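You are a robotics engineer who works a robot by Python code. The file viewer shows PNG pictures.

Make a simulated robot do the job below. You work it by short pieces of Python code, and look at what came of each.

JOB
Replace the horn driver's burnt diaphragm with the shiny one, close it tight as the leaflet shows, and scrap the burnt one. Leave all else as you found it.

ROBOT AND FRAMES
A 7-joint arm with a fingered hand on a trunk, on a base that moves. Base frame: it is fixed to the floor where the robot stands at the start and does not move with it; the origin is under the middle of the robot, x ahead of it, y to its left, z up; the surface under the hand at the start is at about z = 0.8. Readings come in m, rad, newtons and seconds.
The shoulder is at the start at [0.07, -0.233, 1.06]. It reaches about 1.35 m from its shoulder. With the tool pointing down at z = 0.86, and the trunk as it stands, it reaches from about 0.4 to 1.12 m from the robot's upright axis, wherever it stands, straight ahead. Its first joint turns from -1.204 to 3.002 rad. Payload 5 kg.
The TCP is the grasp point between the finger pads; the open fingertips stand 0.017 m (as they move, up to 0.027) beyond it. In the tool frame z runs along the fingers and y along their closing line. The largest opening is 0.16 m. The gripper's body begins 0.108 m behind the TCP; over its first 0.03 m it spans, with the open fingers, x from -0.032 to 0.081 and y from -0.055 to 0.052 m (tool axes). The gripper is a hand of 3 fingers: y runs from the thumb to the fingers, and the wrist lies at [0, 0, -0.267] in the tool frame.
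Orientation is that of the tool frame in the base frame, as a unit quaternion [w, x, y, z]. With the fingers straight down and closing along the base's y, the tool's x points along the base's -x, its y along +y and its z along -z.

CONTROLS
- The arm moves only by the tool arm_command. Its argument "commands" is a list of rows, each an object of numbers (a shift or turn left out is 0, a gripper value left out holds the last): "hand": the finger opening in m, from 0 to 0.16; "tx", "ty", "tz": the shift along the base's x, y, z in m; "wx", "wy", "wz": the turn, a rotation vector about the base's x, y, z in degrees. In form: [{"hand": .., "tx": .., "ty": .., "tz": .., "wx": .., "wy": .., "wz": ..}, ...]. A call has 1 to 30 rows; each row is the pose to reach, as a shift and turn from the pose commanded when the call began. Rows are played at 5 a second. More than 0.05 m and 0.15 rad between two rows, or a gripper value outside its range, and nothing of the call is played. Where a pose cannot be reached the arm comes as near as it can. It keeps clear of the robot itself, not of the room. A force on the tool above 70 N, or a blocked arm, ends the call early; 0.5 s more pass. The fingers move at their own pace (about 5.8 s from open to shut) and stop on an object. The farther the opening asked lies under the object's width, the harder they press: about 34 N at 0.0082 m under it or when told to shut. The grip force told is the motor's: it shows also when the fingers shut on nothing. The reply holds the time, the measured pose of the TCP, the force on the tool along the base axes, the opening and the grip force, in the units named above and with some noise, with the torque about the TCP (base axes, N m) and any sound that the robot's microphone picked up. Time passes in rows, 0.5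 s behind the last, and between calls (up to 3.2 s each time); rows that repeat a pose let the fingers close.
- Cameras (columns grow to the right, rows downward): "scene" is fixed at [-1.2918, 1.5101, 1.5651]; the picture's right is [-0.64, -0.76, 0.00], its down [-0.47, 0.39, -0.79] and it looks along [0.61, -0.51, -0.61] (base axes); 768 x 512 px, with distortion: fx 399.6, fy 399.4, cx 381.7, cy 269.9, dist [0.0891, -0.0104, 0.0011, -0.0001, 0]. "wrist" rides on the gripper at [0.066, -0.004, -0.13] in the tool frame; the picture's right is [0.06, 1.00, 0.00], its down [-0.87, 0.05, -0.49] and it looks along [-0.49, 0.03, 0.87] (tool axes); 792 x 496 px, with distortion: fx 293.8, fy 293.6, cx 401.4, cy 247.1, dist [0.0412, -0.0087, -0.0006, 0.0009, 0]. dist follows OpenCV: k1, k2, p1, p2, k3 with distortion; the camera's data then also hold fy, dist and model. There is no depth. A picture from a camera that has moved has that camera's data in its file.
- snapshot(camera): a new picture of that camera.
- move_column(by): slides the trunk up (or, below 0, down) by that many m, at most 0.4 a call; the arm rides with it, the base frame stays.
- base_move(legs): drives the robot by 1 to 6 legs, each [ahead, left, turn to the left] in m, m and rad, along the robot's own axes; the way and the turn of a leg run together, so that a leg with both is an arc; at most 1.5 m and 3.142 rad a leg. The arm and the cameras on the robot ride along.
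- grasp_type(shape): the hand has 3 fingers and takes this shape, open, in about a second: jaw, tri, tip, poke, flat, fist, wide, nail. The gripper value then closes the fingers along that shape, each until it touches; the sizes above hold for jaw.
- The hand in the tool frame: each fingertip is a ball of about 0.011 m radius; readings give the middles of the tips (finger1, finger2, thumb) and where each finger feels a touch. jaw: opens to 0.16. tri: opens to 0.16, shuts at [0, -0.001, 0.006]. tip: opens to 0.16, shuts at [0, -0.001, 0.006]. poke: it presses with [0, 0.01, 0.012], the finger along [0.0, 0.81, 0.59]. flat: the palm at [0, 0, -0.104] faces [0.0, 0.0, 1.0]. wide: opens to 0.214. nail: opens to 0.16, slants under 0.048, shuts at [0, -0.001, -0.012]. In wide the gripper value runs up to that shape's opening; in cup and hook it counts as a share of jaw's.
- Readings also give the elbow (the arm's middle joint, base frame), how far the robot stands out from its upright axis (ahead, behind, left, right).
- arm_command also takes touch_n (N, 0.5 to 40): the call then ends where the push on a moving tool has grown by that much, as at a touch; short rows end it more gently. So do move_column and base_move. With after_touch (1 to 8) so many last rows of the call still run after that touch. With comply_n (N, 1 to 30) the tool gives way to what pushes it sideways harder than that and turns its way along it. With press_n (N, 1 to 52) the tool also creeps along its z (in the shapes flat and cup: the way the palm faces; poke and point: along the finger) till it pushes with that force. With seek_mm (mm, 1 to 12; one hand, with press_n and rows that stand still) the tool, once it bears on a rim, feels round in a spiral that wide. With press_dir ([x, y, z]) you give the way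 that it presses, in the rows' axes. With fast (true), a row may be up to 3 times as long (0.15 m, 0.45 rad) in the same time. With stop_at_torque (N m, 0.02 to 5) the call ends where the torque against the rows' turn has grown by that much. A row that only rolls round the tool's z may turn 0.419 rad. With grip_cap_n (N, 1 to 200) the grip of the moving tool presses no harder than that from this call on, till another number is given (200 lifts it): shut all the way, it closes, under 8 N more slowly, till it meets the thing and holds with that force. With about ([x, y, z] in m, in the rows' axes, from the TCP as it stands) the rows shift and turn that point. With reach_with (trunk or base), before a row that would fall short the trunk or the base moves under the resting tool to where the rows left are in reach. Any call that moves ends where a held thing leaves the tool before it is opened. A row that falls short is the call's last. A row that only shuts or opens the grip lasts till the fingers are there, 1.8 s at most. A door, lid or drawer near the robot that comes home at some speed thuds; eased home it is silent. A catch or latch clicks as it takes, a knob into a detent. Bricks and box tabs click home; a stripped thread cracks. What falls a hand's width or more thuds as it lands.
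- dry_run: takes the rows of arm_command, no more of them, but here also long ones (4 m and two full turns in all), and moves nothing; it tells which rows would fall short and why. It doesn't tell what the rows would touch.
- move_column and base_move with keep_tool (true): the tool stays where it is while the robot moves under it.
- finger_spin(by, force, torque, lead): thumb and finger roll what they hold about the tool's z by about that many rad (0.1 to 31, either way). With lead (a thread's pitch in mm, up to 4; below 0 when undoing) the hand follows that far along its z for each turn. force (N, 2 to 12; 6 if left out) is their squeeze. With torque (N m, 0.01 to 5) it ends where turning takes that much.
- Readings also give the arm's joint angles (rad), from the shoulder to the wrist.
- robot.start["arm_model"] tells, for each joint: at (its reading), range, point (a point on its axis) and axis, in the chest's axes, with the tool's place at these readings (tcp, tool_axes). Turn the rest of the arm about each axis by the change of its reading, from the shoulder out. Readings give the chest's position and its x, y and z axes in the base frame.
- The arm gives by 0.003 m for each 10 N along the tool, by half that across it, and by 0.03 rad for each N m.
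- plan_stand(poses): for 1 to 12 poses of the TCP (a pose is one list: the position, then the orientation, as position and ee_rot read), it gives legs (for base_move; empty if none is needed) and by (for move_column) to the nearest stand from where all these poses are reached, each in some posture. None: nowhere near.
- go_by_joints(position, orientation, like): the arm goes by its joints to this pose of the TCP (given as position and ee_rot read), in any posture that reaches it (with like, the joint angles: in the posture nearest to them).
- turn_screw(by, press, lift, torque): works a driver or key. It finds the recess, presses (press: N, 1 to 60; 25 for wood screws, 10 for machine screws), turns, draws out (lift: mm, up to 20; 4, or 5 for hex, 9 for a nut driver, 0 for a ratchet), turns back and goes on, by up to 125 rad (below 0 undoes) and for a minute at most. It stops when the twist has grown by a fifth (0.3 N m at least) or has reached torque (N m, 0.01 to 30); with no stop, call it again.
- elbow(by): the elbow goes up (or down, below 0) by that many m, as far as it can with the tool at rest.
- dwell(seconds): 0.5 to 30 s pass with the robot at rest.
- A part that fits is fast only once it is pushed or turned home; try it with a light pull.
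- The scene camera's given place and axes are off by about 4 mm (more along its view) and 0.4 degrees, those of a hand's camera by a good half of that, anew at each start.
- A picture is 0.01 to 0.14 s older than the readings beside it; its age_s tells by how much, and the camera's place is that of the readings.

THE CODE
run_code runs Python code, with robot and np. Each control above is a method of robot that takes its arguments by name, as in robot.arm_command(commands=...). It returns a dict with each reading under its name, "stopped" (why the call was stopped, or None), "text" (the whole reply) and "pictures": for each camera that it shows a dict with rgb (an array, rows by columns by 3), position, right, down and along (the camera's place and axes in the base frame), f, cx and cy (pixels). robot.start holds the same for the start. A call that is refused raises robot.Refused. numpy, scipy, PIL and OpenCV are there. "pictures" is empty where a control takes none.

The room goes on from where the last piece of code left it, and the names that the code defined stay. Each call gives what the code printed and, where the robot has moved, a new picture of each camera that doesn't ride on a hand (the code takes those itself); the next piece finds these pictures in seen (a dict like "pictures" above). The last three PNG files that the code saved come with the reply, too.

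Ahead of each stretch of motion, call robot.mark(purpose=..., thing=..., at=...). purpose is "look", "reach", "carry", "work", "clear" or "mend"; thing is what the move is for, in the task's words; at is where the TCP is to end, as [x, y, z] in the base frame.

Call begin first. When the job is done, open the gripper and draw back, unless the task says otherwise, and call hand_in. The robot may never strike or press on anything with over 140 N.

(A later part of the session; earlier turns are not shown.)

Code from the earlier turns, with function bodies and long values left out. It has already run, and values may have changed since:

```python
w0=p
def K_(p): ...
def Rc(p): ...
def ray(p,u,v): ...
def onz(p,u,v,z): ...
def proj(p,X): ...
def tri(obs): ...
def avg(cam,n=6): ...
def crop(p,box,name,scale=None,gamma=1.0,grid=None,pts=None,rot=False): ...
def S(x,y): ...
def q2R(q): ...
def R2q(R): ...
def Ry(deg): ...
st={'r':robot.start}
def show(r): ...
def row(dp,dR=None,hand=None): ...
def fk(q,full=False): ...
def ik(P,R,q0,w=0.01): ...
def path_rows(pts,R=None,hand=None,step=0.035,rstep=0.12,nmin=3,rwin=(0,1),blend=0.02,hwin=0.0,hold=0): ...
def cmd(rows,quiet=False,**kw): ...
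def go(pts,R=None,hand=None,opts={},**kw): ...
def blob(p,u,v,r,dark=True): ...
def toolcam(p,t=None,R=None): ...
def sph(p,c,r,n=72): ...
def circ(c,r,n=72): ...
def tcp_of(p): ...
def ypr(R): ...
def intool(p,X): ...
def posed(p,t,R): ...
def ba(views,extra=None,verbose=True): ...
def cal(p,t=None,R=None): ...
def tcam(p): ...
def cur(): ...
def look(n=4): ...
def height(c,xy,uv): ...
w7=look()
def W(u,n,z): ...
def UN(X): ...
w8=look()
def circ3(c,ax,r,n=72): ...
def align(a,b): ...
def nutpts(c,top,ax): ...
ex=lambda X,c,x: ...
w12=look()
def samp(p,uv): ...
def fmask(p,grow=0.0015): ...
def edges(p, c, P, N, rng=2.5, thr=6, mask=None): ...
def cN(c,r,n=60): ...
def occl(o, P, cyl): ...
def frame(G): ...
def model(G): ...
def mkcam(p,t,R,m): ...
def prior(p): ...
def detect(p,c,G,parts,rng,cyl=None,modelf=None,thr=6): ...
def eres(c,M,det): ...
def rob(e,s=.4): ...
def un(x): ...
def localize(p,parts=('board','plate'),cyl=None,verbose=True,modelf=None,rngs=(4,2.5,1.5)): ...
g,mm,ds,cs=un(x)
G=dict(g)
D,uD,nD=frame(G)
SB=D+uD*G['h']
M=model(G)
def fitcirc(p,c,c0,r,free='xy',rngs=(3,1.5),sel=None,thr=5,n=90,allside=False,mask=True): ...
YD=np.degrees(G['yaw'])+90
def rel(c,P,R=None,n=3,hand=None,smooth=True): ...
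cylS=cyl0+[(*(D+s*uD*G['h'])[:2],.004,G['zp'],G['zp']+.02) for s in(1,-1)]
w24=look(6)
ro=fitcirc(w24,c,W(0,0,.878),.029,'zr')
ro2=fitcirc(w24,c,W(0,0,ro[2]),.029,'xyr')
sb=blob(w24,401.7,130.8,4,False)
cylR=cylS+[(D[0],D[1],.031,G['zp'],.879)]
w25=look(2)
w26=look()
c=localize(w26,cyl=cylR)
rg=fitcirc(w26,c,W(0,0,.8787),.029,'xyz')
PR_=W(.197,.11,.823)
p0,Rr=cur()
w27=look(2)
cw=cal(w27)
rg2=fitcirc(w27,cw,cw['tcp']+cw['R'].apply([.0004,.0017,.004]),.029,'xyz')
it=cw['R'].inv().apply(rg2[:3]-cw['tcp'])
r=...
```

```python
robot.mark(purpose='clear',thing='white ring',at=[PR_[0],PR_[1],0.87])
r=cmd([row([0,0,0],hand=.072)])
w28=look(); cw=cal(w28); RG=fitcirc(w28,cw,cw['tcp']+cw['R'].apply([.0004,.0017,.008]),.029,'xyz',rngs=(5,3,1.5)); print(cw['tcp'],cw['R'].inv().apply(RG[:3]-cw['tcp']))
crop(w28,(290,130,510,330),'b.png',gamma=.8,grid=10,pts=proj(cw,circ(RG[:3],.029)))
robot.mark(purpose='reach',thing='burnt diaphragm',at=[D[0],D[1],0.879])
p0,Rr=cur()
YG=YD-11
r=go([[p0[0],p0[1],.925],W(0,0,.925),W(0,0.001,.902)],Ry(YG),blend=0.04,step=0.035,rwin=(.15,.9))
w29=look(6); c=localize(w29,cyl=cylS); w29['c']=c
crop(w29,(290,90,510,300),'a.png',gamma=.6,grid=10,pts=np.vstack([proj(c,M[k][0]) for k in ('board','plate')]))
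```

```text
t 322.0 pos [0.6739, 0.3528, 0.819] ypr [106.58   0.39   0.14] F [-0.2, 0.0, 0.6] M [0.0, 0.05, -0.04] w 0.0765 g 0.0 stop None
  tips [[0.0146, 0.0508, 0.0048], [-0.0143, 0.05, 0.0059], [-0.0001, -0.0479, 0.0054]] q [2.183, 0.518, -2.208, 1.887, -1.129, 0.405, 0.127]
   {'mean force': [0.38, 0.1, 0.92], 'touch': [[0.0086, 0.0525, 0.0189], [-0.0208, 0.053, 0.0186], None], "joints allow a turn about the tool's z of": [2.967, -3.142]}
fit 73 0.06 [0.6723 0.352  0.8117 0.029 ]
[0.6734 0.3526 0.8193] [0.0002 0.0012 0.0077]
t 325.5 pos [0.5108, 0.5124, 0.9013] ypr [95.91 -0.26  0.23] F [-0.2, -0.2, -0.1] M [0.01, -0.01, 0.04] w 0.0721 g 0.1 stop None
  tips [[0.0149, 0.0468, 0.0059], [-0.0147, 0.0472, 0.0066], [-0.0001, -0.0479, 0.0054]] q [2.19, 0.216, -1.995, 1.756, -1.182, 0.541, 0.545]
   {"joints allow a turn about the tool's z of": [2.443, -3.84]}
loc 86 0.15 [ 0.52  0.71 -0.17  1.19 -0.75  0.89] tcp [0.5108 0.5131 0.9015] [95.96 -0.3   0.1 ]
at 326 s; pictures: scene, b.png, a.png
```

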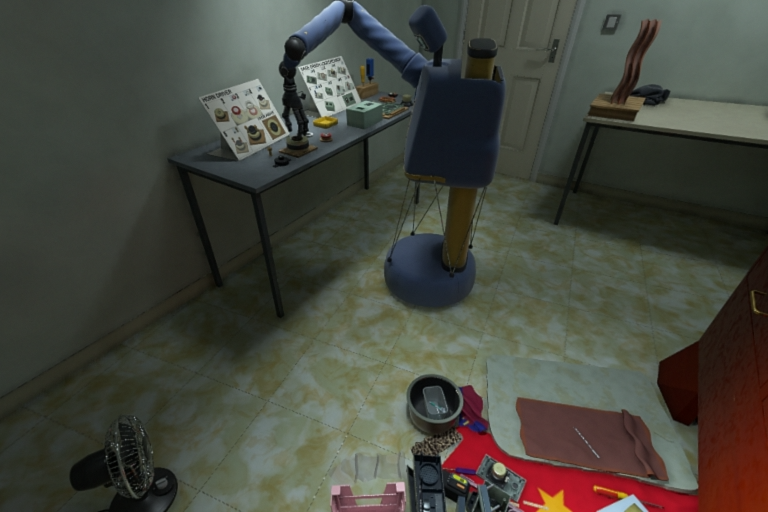

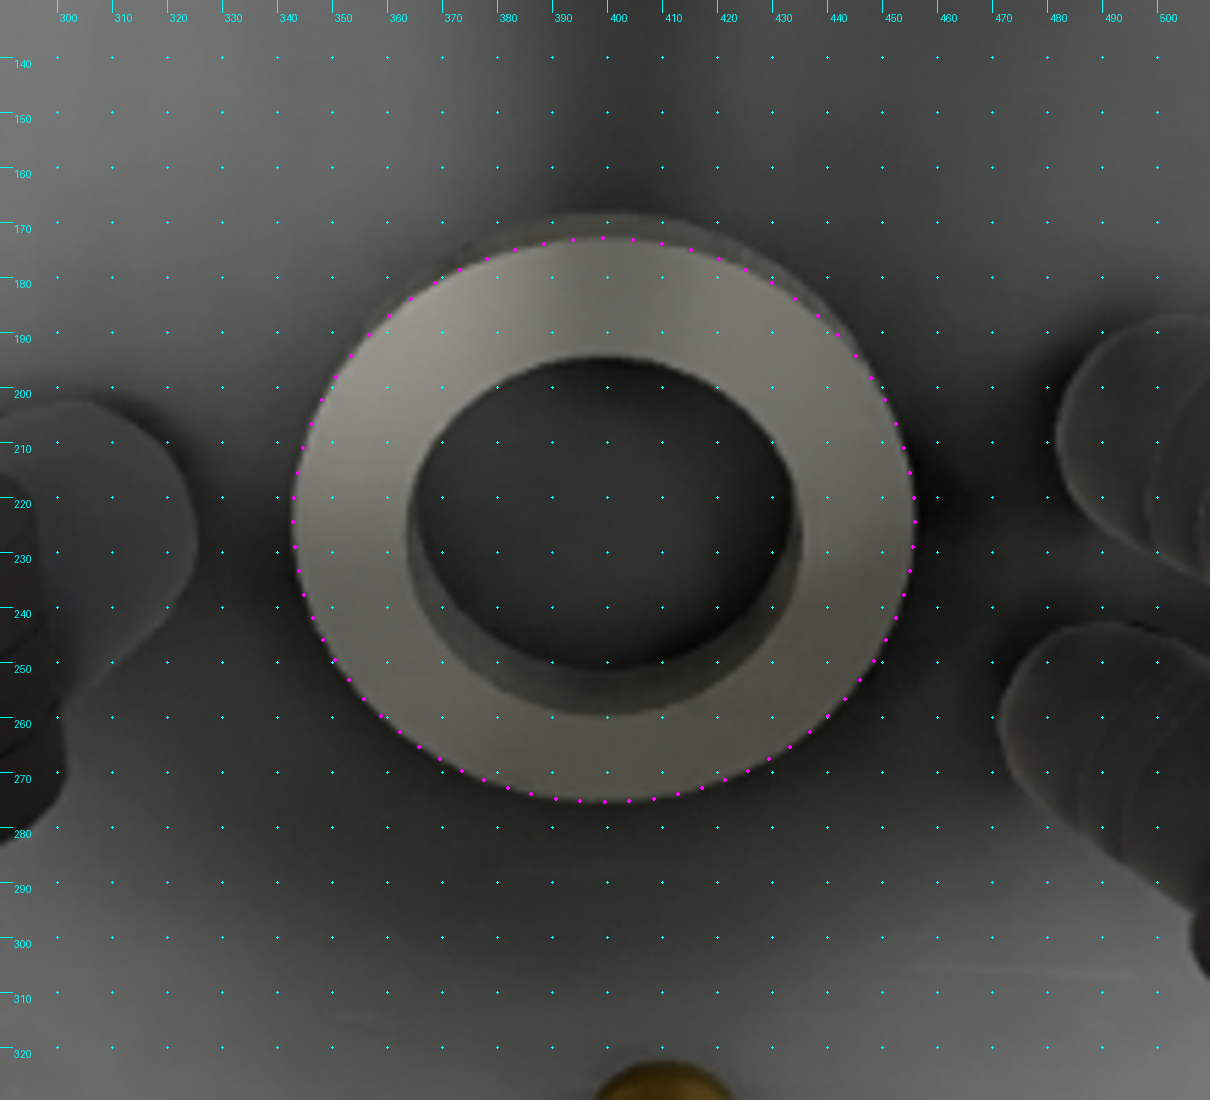

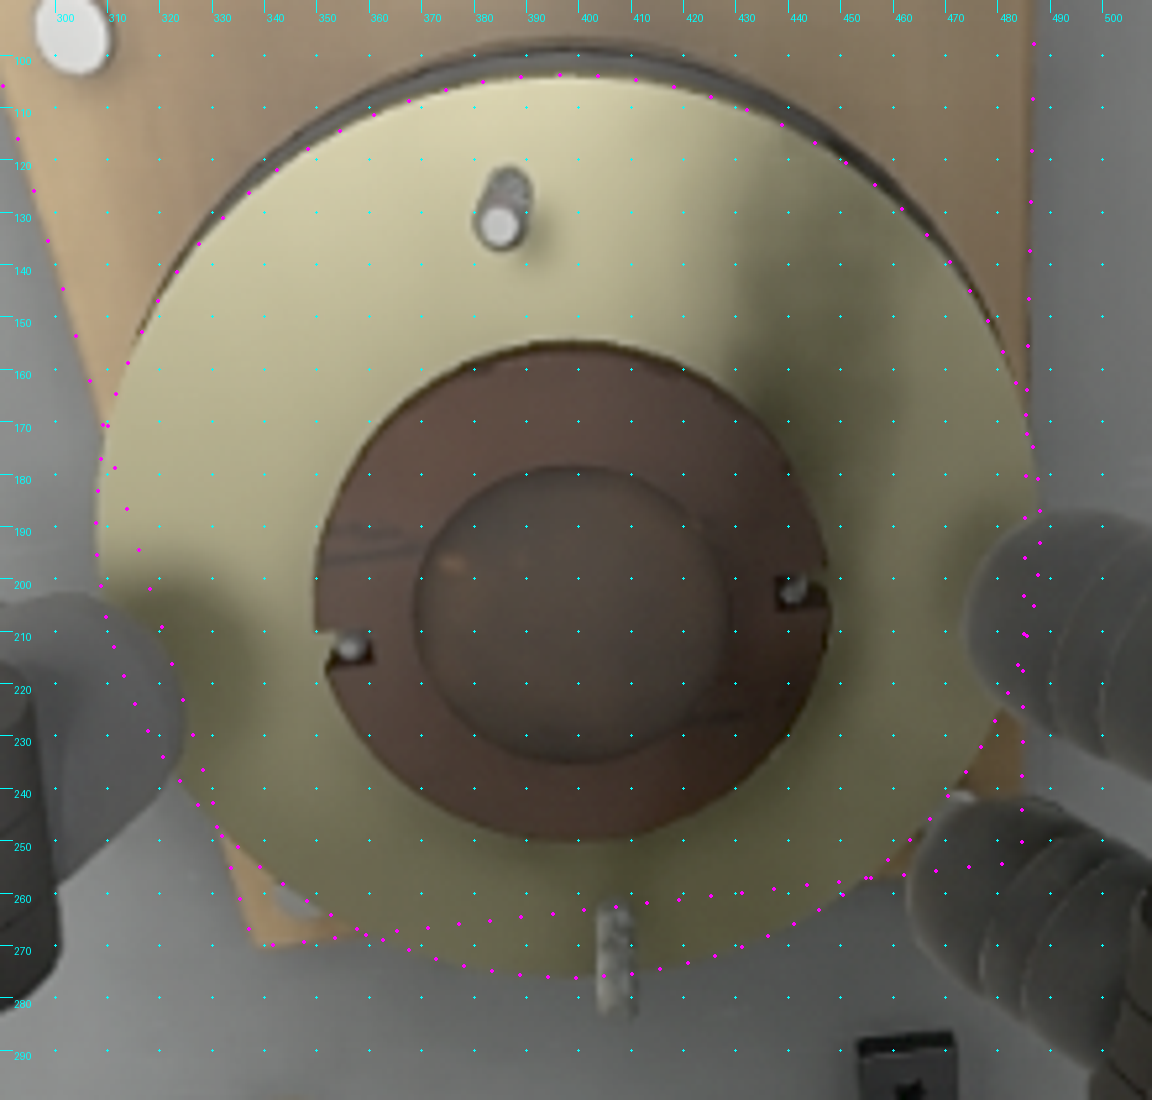

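```python
c=w29['c']
bd=fitcirc(w29,c,W(0,0,.869),.029,'zr'); 
pinT=blob(w29,356.5,213.3,3.2,False); pinF=blob(w29,441,202.7,3,False); print(pinT,pinF,UN(onz(c,*pinT,.868)),UN(onz(c,*pinF,.868)))
print('notch corners',[UN(onz(c,u,v,bd[2])) for u,v in[(360.5,216.3),(352.5,217.5),(350,210.5),(437.5,199.7),(437.8,206.3),(447.5,198.5),(448,205.3)]])
r=cmd(rel(c,W(0,0.001,.8835),Ry(YG),4,hand=.066))
w30=look(2); c=localize(w30,cyl=cylS); w30['c']=c
d=W(0,.001,0)-c['tcp']; d[2]=0; print(d)
if np.linalg.norm(d)<.0006: d*=0
r=cmd([row(d+[0,0,-z]) for z in np.arange(.001,.0081,.001)],touch_n=2.5)
assert r['stopped']
r=cmd([row([0,0,0],hand=.035)]*3,grip_cap_n=6,press_n=3)
w31=look(); c=localize(w31,cyl=cylS); w31['c']=c
crop(w31,(270,90,530,320),'a.png',gamma=.6,grid=10)
```

```text
fit 58 0.37 [0.5107 0.5114 0.8692 0.0287]
(np.float64(355.17855149316216), np.float64(212.68985487022047)) (np.float64(441.2797061588275), np.float64(202.53514605020365)) [-0.      0.0258  0.868 ] [-0.0004 -0.0254  0.868 ]
notch corners [array([-0.0022,  0.0228,  0.8692]), array([-0.0024,  0.0277,  0.8692]), array([0.0022, 0.0282, 0.8692]), array([ 0.0021, -0.0233,  0.8692]), array([-0.002 , -0.0232,  0.8692]), array([ 0.0021, -0.029 ,  0.8692]), array([-0.0021, -0.0291,  0.8692])]
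t 326.8 pos [0.5115, 0.5116, 0.8825] ypr [95.84  0.16  0.01] F [0.2, -0.2, -0.1] M [0.02, 0.03, 0.01] w 0.0664 g 0.0 stop None
  tips [[0.0151, 0.0439, 0.0057], [-0.0145, 0.0424, 0.0065], [-0.0004, -0.0454, 0.0051]] q [2.171, 0.213, -2.002, 1.763, -1.176, 0.515, 0.552]
   {"joints allow a turn about the tool's z of": [2.443, -3.84]}
loc 83 0.21 [ 0.29  0.55  0.17  0.3   0.95 -0.66] tcp [0.512  0.512  0.8834] [95.85  0.01 -0.1 ]
[-0.0004 -0.0004  0.    ]
t 328.8 pos [0.5117, 0.511, 0.8796] ypr [96.    0.16  0.01] F [0.3, -0.5, 0.6] M [-0.02, 0.05, 0.01] w 0.0664 g 0.0 stop stopped in row 8: the force on the tool changed by as much as was asked; the commanded pose now lies on the row's line, as far along as the tool got
  tips [[0.0151, 0.0439, 0.0057], [-0.0145, 0.0424, 0.0065], [-0.0004, -0.0454, 0.0051]] q [2.164, 0.215, -2.002, 1.765, -1.175, 0.51, 0.552]
   {'touch': [None, [-0.0169, 0.0432, 0.0188], None], "joints allow a turn about the tool's z of": [2.443, -3.84], 'stopped in row 8': "the force on the tool changed by as much as was asked; the commanded pose now lies on the row's line, as far along as the tool got"}
t 330.4 pos [0.5134, 0.5111, 0.8788] ypr [96.    0.17 -0.15] F [-0.7, 0.5, 3.2] M [-0.02, 0.03, 0.01] w 0.0481 g 4.9 stop None
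  tips [[0.0157, 0.0342, 0.0055], [-0.015, 0.036, 0.0057], [0.0003, -0.0351, 0.0055]] q [2.164, 0.215, -2.004, 1.763, -1.175, 0.508, 0.552]
   {'mean force': [-0.29, 0.13, 2.63], 'touch': [[0.0117, 0.028, 0.0106], [-0.0129, 0.028, 0.0109], [-0.0006, -0.0266, 0.0111]], "joints allow a turn about the tool's z of": [2.443, -3.84]}
loc 84 0.27 [-0.45  0.92 -0.94  1.64  0.82  0.34] tcp [0.5126 0.5121 0.8787] [95.89 -0.09 -0.11]
at 330 s; pictures: scene, a.png
```

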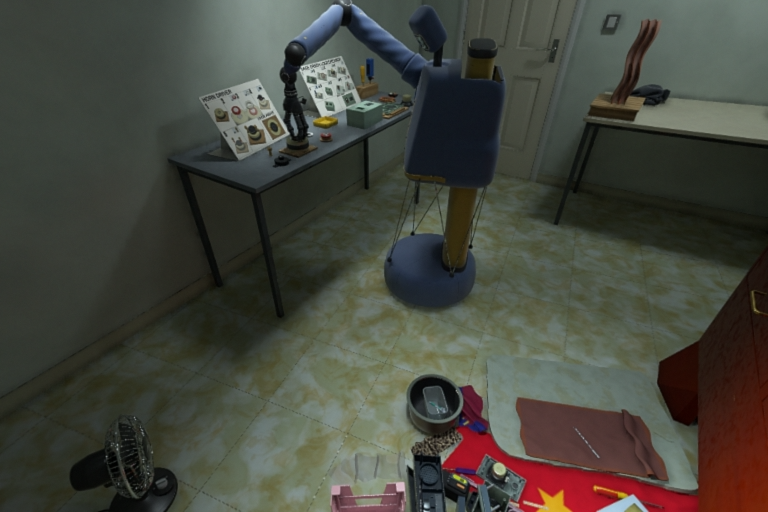

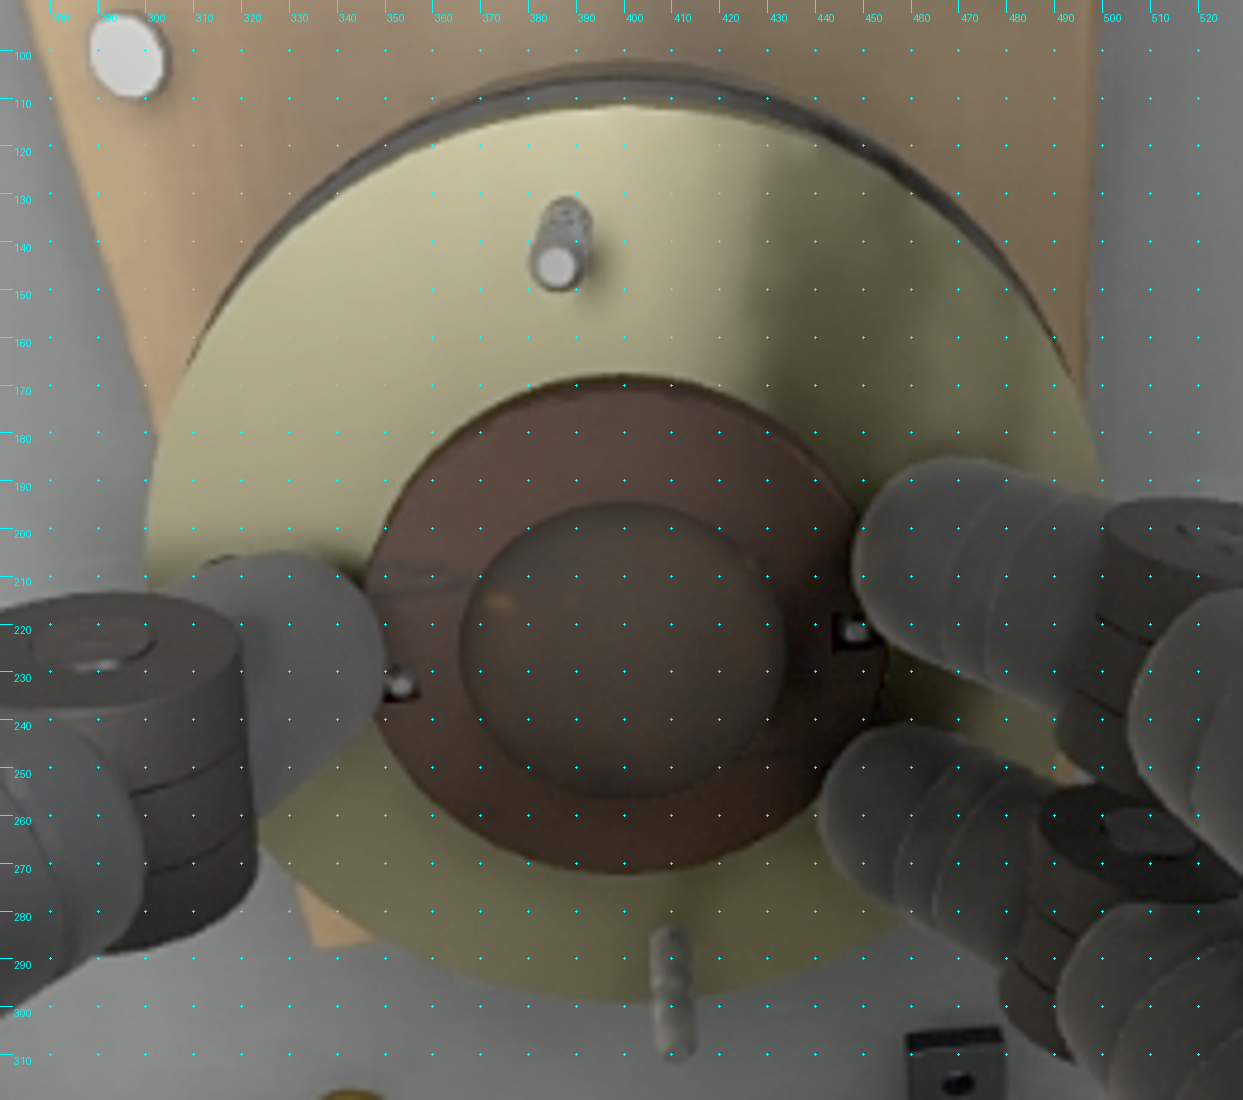

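```python
robot.mark(purpose='carry',thing='burnt diaphragm',at=[0.765,0.19,0.83])
r=cmd([row([0,0,z]) for z in (.002,.005,.009,.014,.02,.026)])
w32=look(); c=localize(w32,cyl=cylS); w32['c']=c
crop(w32,(270,90,530,320),'a.png',gamma=.6,grid=10)
c0=cal(w0)
tr=[onz(c0,u/2-.5,v/2-.5,.826) for u,v in[(922,162),(1166,94),(1153,295),(946,347)]]; print(tr,np.mean(tr,0),[UN(t) for t in tr])
crop(w7,(470,390,510,480),'b.png',gamma=.7)
crop(w0,(450,35,600,185),'c.png',gamma=.9,grid=10)
```

```text
t 331.6 pos [0.5112, 0.5108, 0.8899] ypr [95.84  0.17 -0.15] F [0.4, -0.4, -0.2] M [0.02, 0.01, 0.01] w 0.0366 g 0.1 stop stopped in row 5: the held thing left the tool; the commanded pose is now the measured one
  tips [[0.0144, 0.0307, 0.006], [-0.0147, 0.0291, 0.0061], [-0.0003, -0.0291, 0.0055]] q [2.176, 0.215, -1.995, 1.759, -1.187, 0.524, 0.546]
   {"joints allow a turn about the tool's z of": [2.443, -3.84], 'stopped in row 5': 'the held thing left the tool; the commanded pose is now the measured one'}
loc 78 0.24 [ 0.26  0.31  0.6   1.66 -0.18  0.71] tcp [0.5114 0.5119 0.8922] [95.86 -0.03 -0.27]
[array([0.7306, 0.1   , 0.826 ]), array([0.6959, 0.2174, 0.826 ]), array([0.7911, 0.2461, 0.826 ]), array([0.8276, 0.1309, 0.826 ])] [0.7613 0.1736 0.826 ] [array([0.4575, 0.0912, 0.826 ]), array([0.3351, 0.092 , 0.826 ]), array([0.3352, 0.1915, 0.826 ]), array([0.456, 0.193, 0.826])]
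at 332 s; pictures: scene, a.png, b.png, c.png
```

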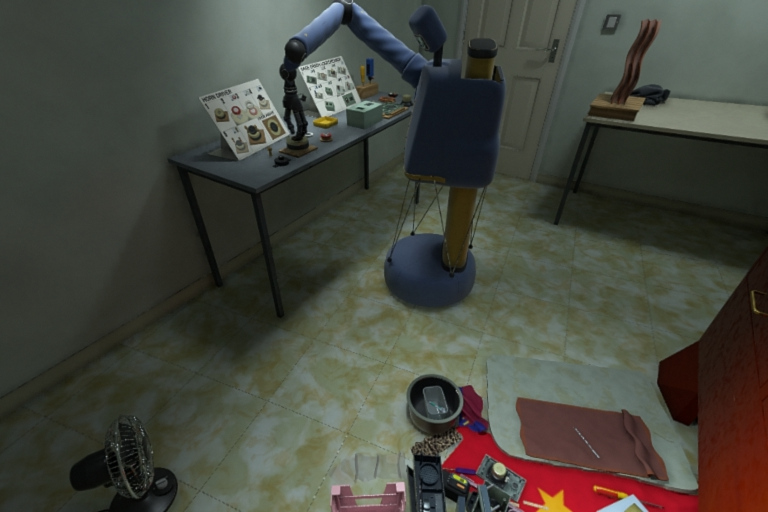

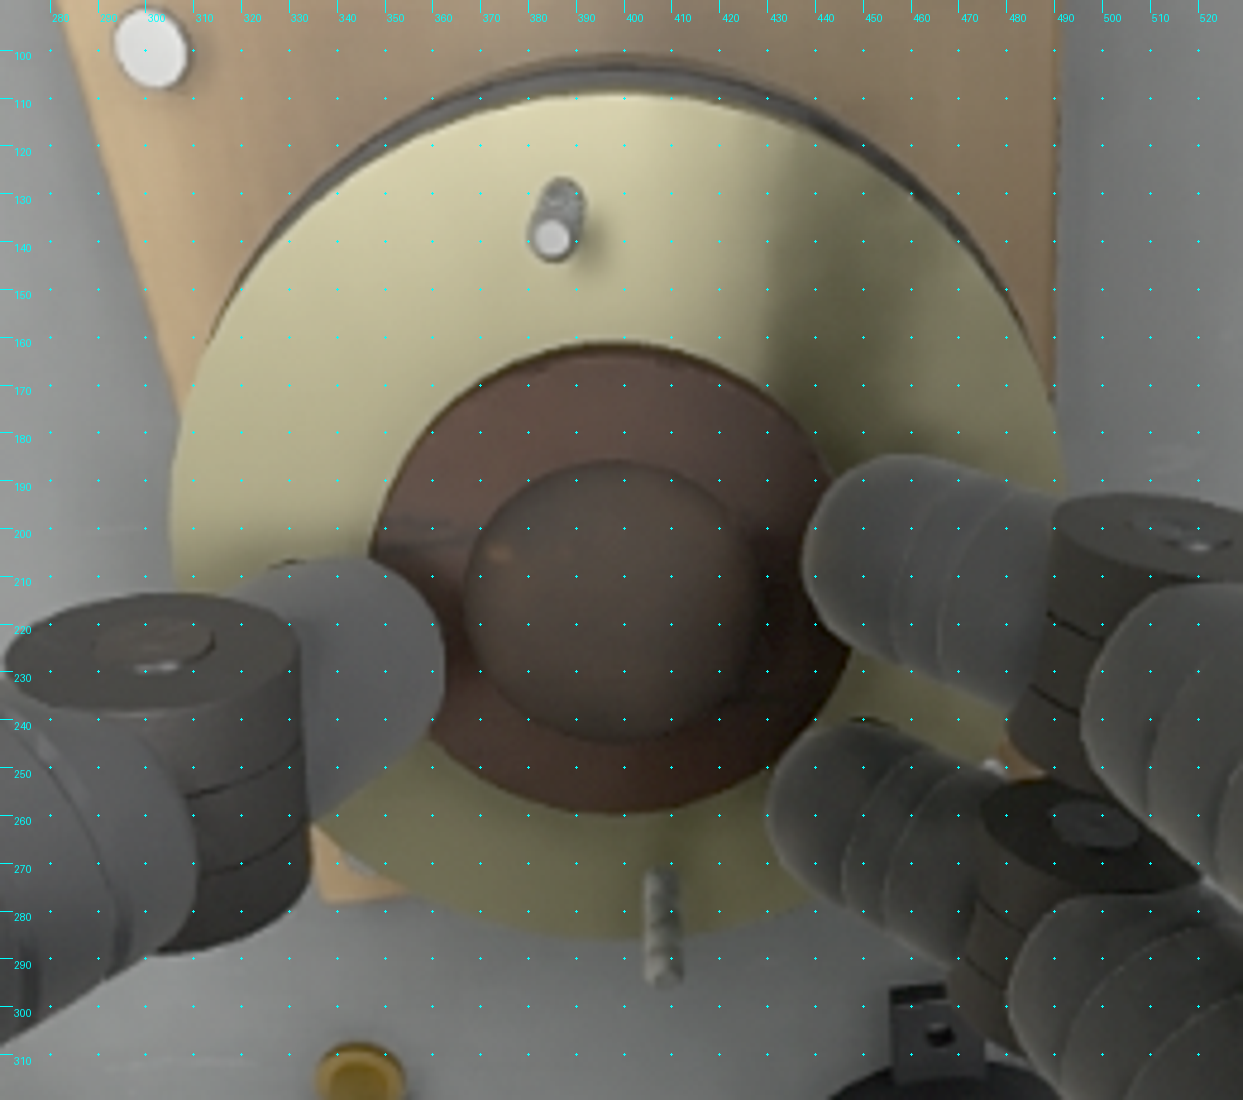

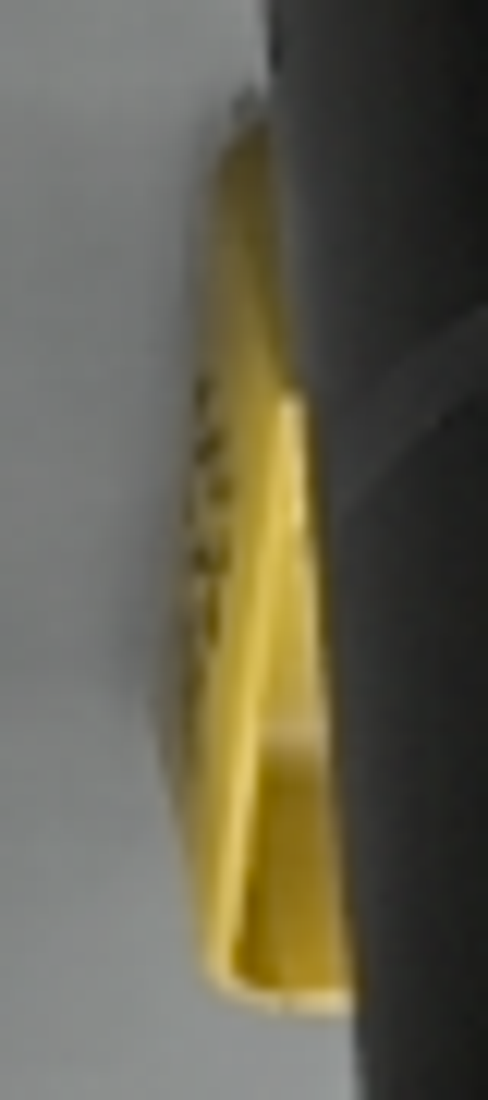

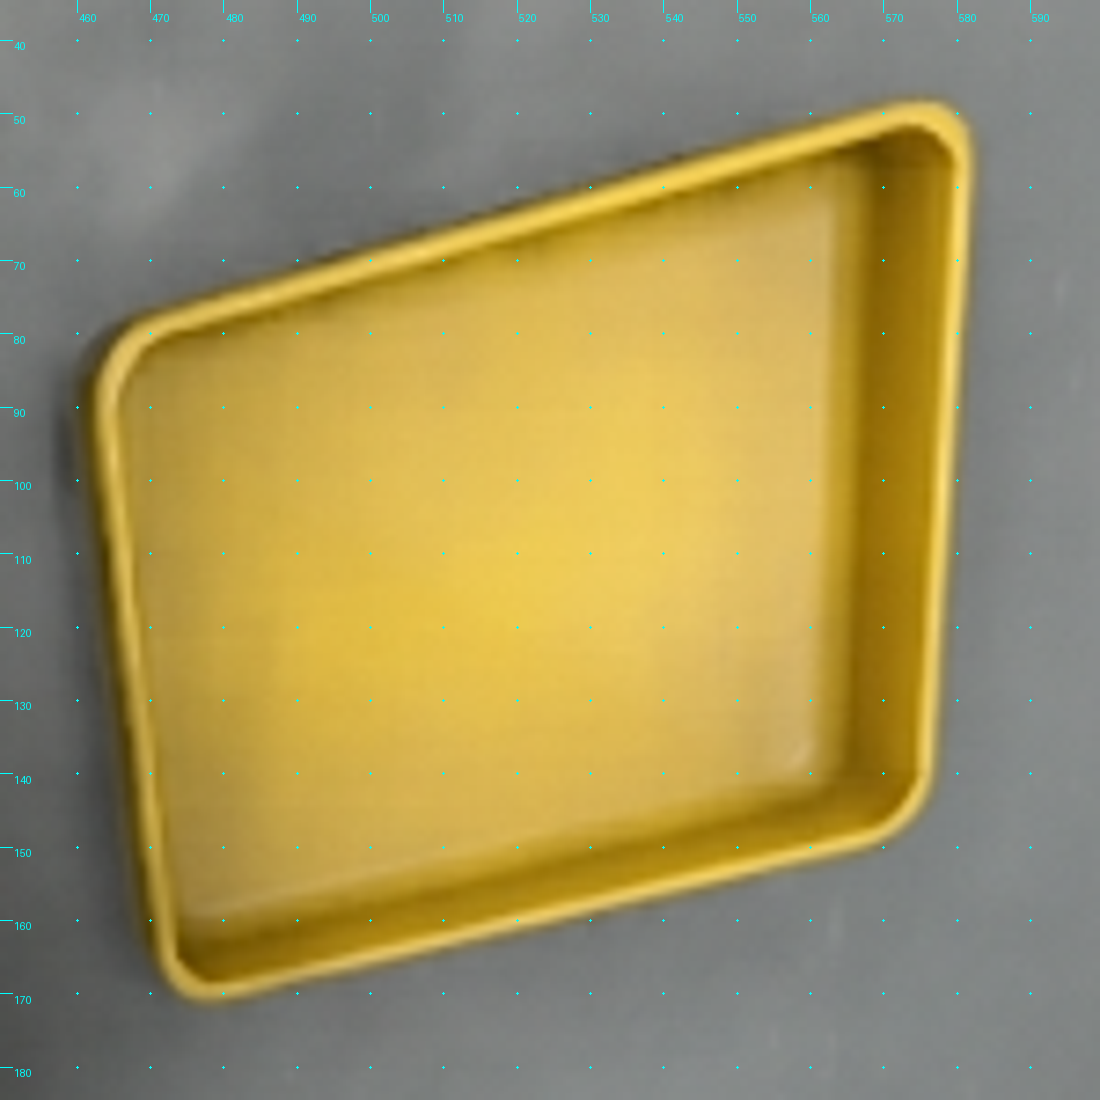

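```python
robot.mark(purpose='mend',thing='burnt diaphragm',at=[D[0],D[1],0.875])
r=cmd([row([0,0,z]) for z in (.006,.012)],quiet=True)
r=robot.grasp_type(shape='nail'); st['r']=r; show(r)
r=cmd([row([0,0,0],hand=.058)]*2)
w33=look(); c=localize(w33,cyl=cylS); w33['c']=c
crop(w33,(170,90,630,380),'a.png',gamma=.6,grid=10)
s=avg('scene',8); crop(s,(270,85,330,160),'b.png',gamma=.7)
```

```text
t 333.4 pos [0.5124, 0.5117, 0.9033] ypr [95.84  0.17 -0.15] F [-0.1, 0.2, 0.0] M [0.01, 0.0, -0.02] w 0.1592 g 0.1 stop None
  tips [[0.0148, 0.0882, 0.0074], [-0.0145, 0.088, 0.0072], [0.0, -0.09, 0.0047]] q [2.189, 0.215, -1.988, 1.752, -1.199, 0.539, 0.538]
t 336.1 pos [0.5124, 0.5118, 0.9033] ypr [95.84  0.17 -0.15] F [-0.1, 0.1, 0.0] M [0.04, -0.02, -0.01] w 0.0583 g 0.1 stop None
  tips [[0.0149, 0.0385, -0.0042], [-0.0152, 0.0399, -0.0035], [-0.0002, -0.0431, -0.0046]] q [2.189, 0.215, -1.988, 1.752, -1.199, 0.539, 0.538]
   {'mean force': [0.02, -0.14, -0.01], "joints allow a turn about the tool's z of": [2.443, -3.84]}
loc 88 0.2 [-0.47  0.05  0.32  1.37 -0.42  0.7 ] tcp [0.5116 0.5121 0.9038] [95.95  0.03 -0.19]
at 336 s; pictures: scene, a.png, b.png
```

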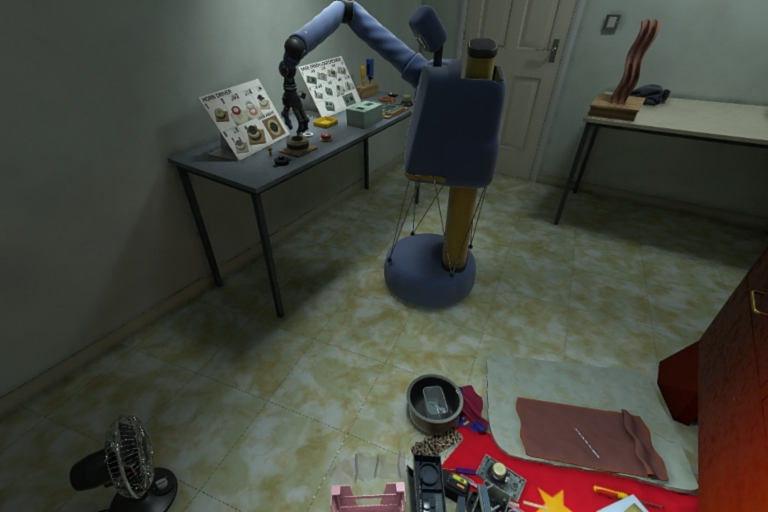

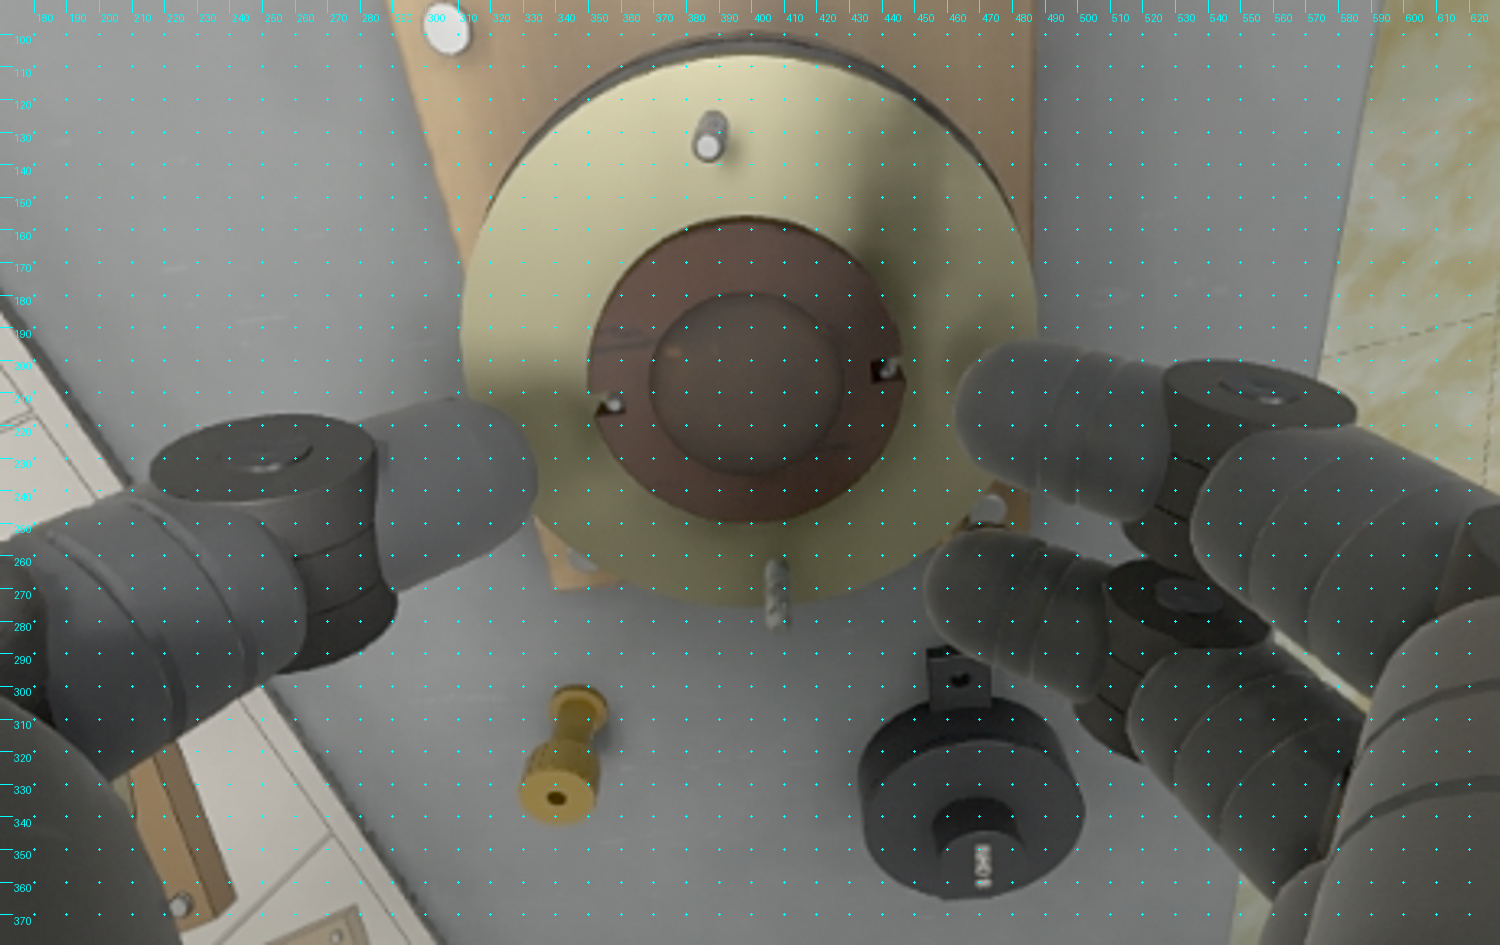

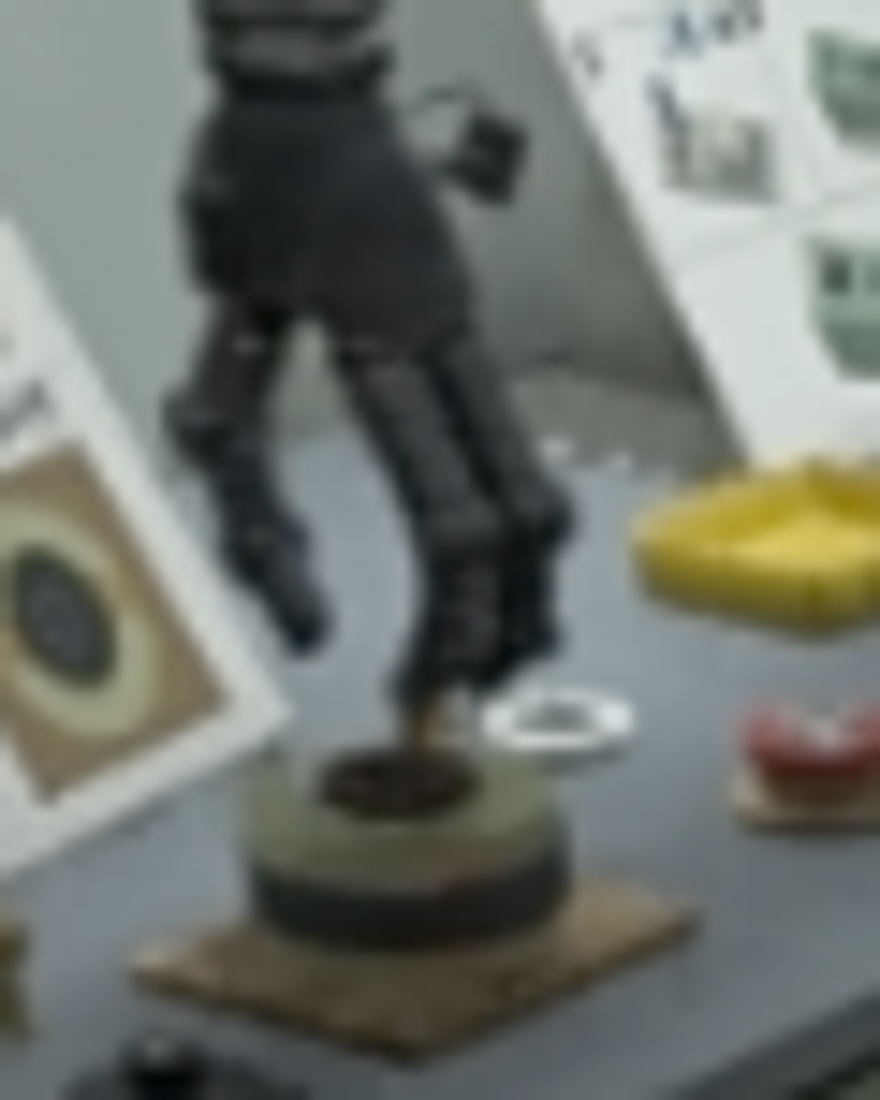

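```python
c=w33['c']
r=cmd(rel(c,W(0,0.0,.8735),Ry(YG),5))
w34=look(2); c=localize(w34,cyl=cylS); w34['c']=c
d=W(0,.0003,0)-c['tcp']; d[2]=0; print(d)
if np.linalg.norm(d)<.0007: d*=0
r=cmd([row(d+[0,0,-z]) for z in np.arange(.001,.0101,.001)],touch_n=2.5)
assert r['stopped']
r=cmd([row([0,0,0],hand=.0535)]*5,press_n=4)
w35=look(); c=localize(w35,cyl=cylS); w35['c']=c
crop(w35,(230,90,570,340),'a.png',gamma=.6,grid=10)
```

```text
t 337.5 pos [0.5114, 0.5111, 0.8739] ypr [95.84  0.25 -0.07] F [-0.2, 0.9, -0.4] M [-0.01, -0.01, 0.03] w 0.058 g 0.1 stop None
  tips [[0.0149, 0.0385, -0.0042], [-0.0152, 0.0399, -0.0035], [0.0, -0.0408, -0.0054]] q [2.152, 0.216, -1.993, 1.77, -1.183, 0.496, 0.555]
   {"joints allow a turn about the tool's z of": [2.443, -3.84]}
loc 86 0.27 [-0.49  0.51 -1.16  1.54  0.78  0.19] tcp [0.5109 0.5111 0.8734] [95.89 -0.02 -0.2 ]
[0.0001 0.0004 0.    ]
t 339.5 pos [0.5109, 0.5111, 0.8687] ypr [95.84  0.17 -0.15] F [-0.2, 0.3, 0.6] M [0.04, -0.07, -0.01] w 0.058 g 0.1 stop stopped in row 7: the force on the tool changed by as much as was asked; the commanded pose now lies on the row's line, as far along as the tool got
  tips [[0.0149, 0.0385, -0.0042], [-0.0152, 0.0399, -0.0035], [0.0, -0.0408, -0.0054]] q [2.145, 0.216, -1.993, 1.772, -1.182, 0.487, 0.559]
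   {'touch': [None, None, [-0.0026, -0.0385, 0.0086]], "joints allow a turn about the tool's z of": [2.443, -3.84], 'stopped in row 7': "the force on the tool changed by as much as was asked; the commanded pose now lies on the row's line, as far along as the tool got"}
t 341.2 pos [0.5113, 0.5101, 0.865] ypr [95.84  0.17 -0.15] F [0.9, 0.4, 0.1] M [0.0, 0.0, -0.02] w 0.0537 g 4.1 stop None
  tips [[0.0148, 0.0354, -0.0067], [-0.0149, 0.035, -0.0066], [0.0, -0.0369, -0.0083]] q [2.142, 0.216, -1.995, 1.773, -1.18, 0.482, 0.559]
   {'mean force': [1.24, 0.18, 2.26], 'touch': [[0.012, 0.0259, -0.0021], [-0.0132, 0.0262, -0.0029], [-0.0017, -0.0303, 0.0002]], "joints allow a turn about the tool's z of": [2.443, -3.84]}
loc 81 0.25 [ 0.17  1.23 -0.14  0.62  1.33 -0.57] tcp [0.5111 0.5112 0.8649] [95.86 -0.02 -0.18]
at 341 s; pictures: scene, a.png
```

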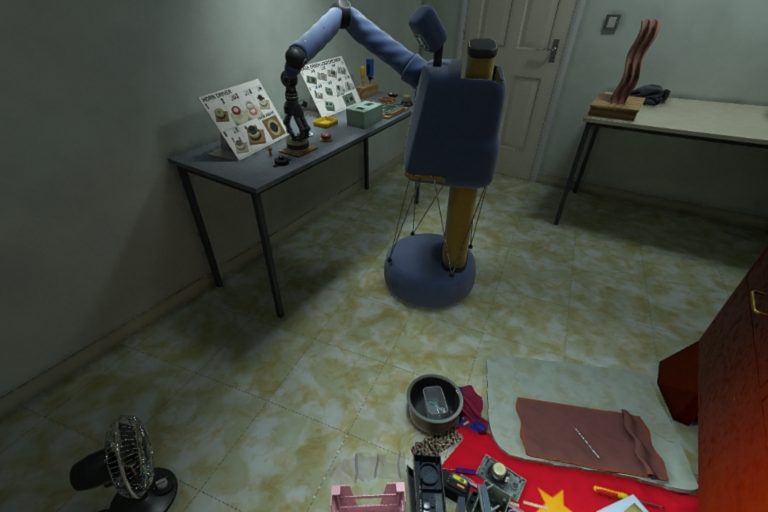

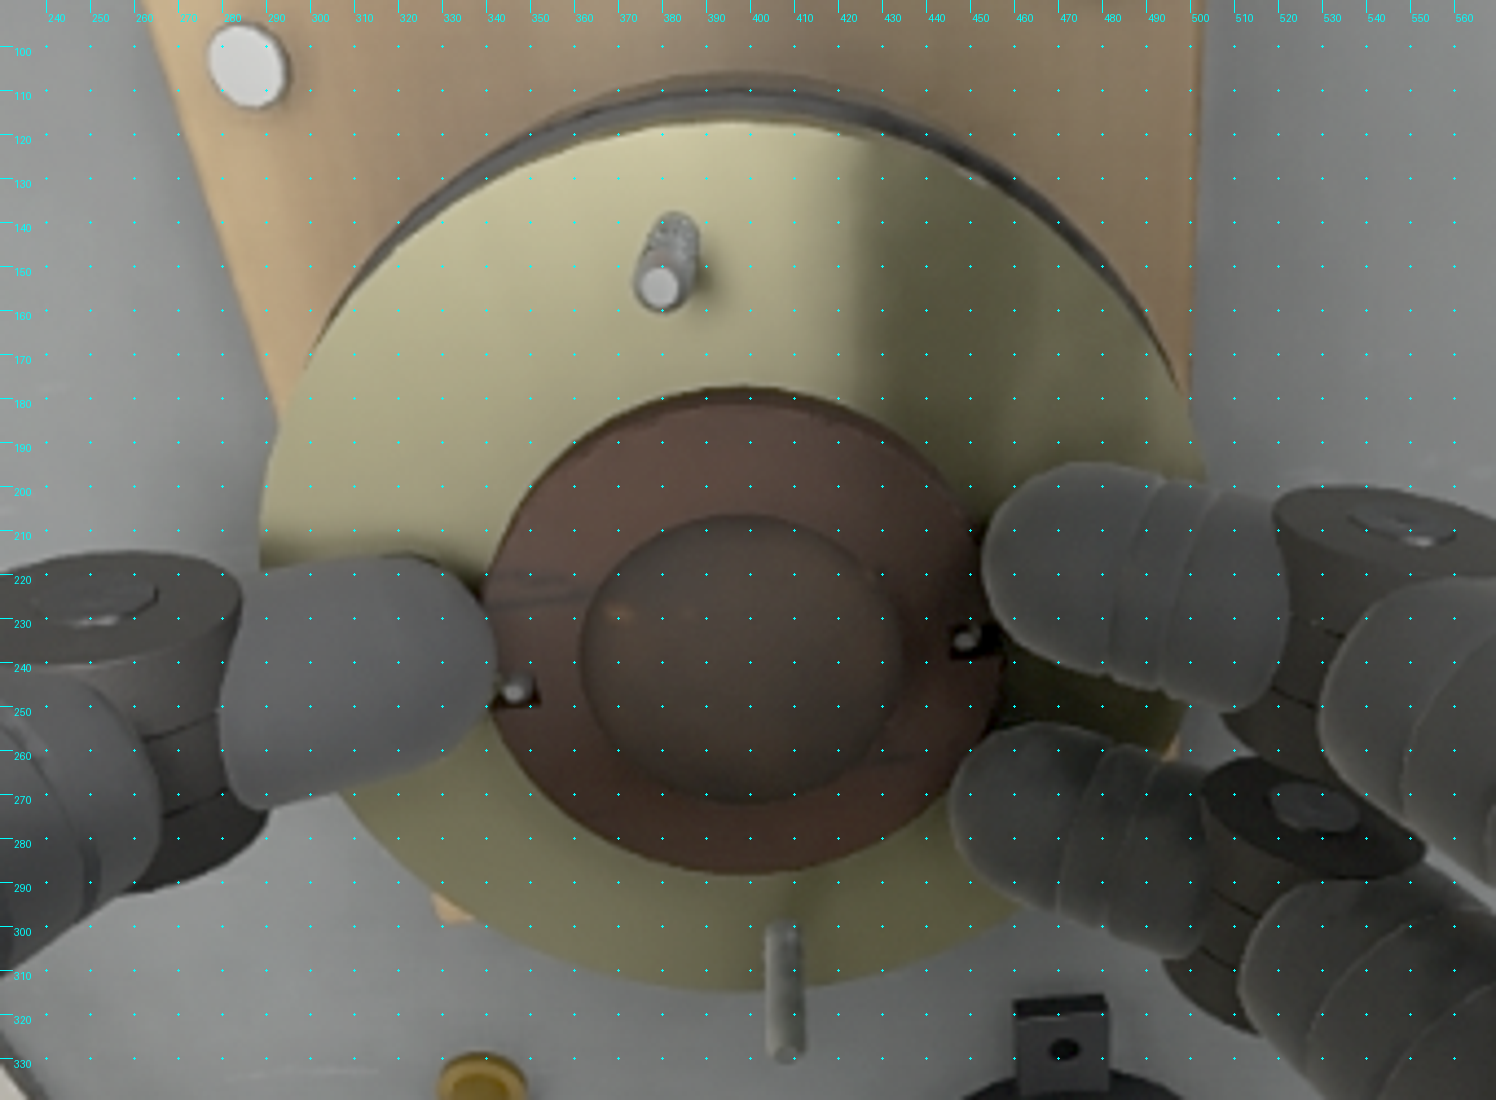

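```python
r=cmd([row([0,0,0],hand=.04)]*4,grip_cap_n=10,press_n=5)
w36=look(); crop(w36,(230,90,570,340),'b.png',gamma=.6,grid=10)
robot.mark(purpose='carry',thing='burnt diaphragm',at=[0.761,0.175,0.83])
r=cmd([row([0,0,z]) for z in (.001,.0025,.004,.006,.008,.011,.014,.018,.022)])
w37=look(); c=localize(w37,cyl=cylS); w37['c']=c
crop(w37,(230,90,570,340),'a.png',gamma=.6,grid=10)
```

```text
t 343.1 pos [0.5111, 0.511, 0.8618] ypr [95.84  0.09 -0.24] F [0.8, 0.9, 3.9] M [0.03, -0.07, 0.02] w 0.0502 g 4.5 stop None
  tips [[0.0151, 0.0345, -0.0098], [-0.0147, 0.0345, -0.0099], [-0.0003, -0.0371, -0.0112]] q [2.135, 0.216, -1.995, 1.773, -1.178, 0.475, 0.56]
   {'mean force': [1.22, 0.05, 3.56], 'touch': [[0.0121, 0.0258, -0.0064], [-0.0132, 0.0281, -0.0052], [0.0008, -0.0298, -0.0018]], "joints allow a turn about the tool's z of": [2.443, -3.84]}
t 345.4 pos [0.5111, 0.5115, 0.8834] ypr [95.84  0.16  0.01] F [-1.7, 0.2, -0.5] M [-0.03, -0.02, 0.04] w 0.0484 g 9.8 stop None
  tips [[0.0152, 0.0341, -0.0117], [-0.0144, 0.0343, -0.0116], [0.0003, -0.0359, -0.0117]] q [2.155, 0.218, -1.983, 1.763, -1.197, 0.503, 0.548]
   {'touch': [[0.0086, 0.028, -0.0011], [-0.0091, 0.0288, -0.0004], [0.0004, -0.0264, -0.0079]], "joints allow a turn about the tool's z of": [2.443, -3.84]}
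loc 88 0.31 [ 0.36 -0.05 -1.37  1.16  0.59  0.05] tcp [0.5111 0.5115 0.8819] [95.8  -0.05 -0.15]
at 345 s; pictures: scene, b.png, a.png
```

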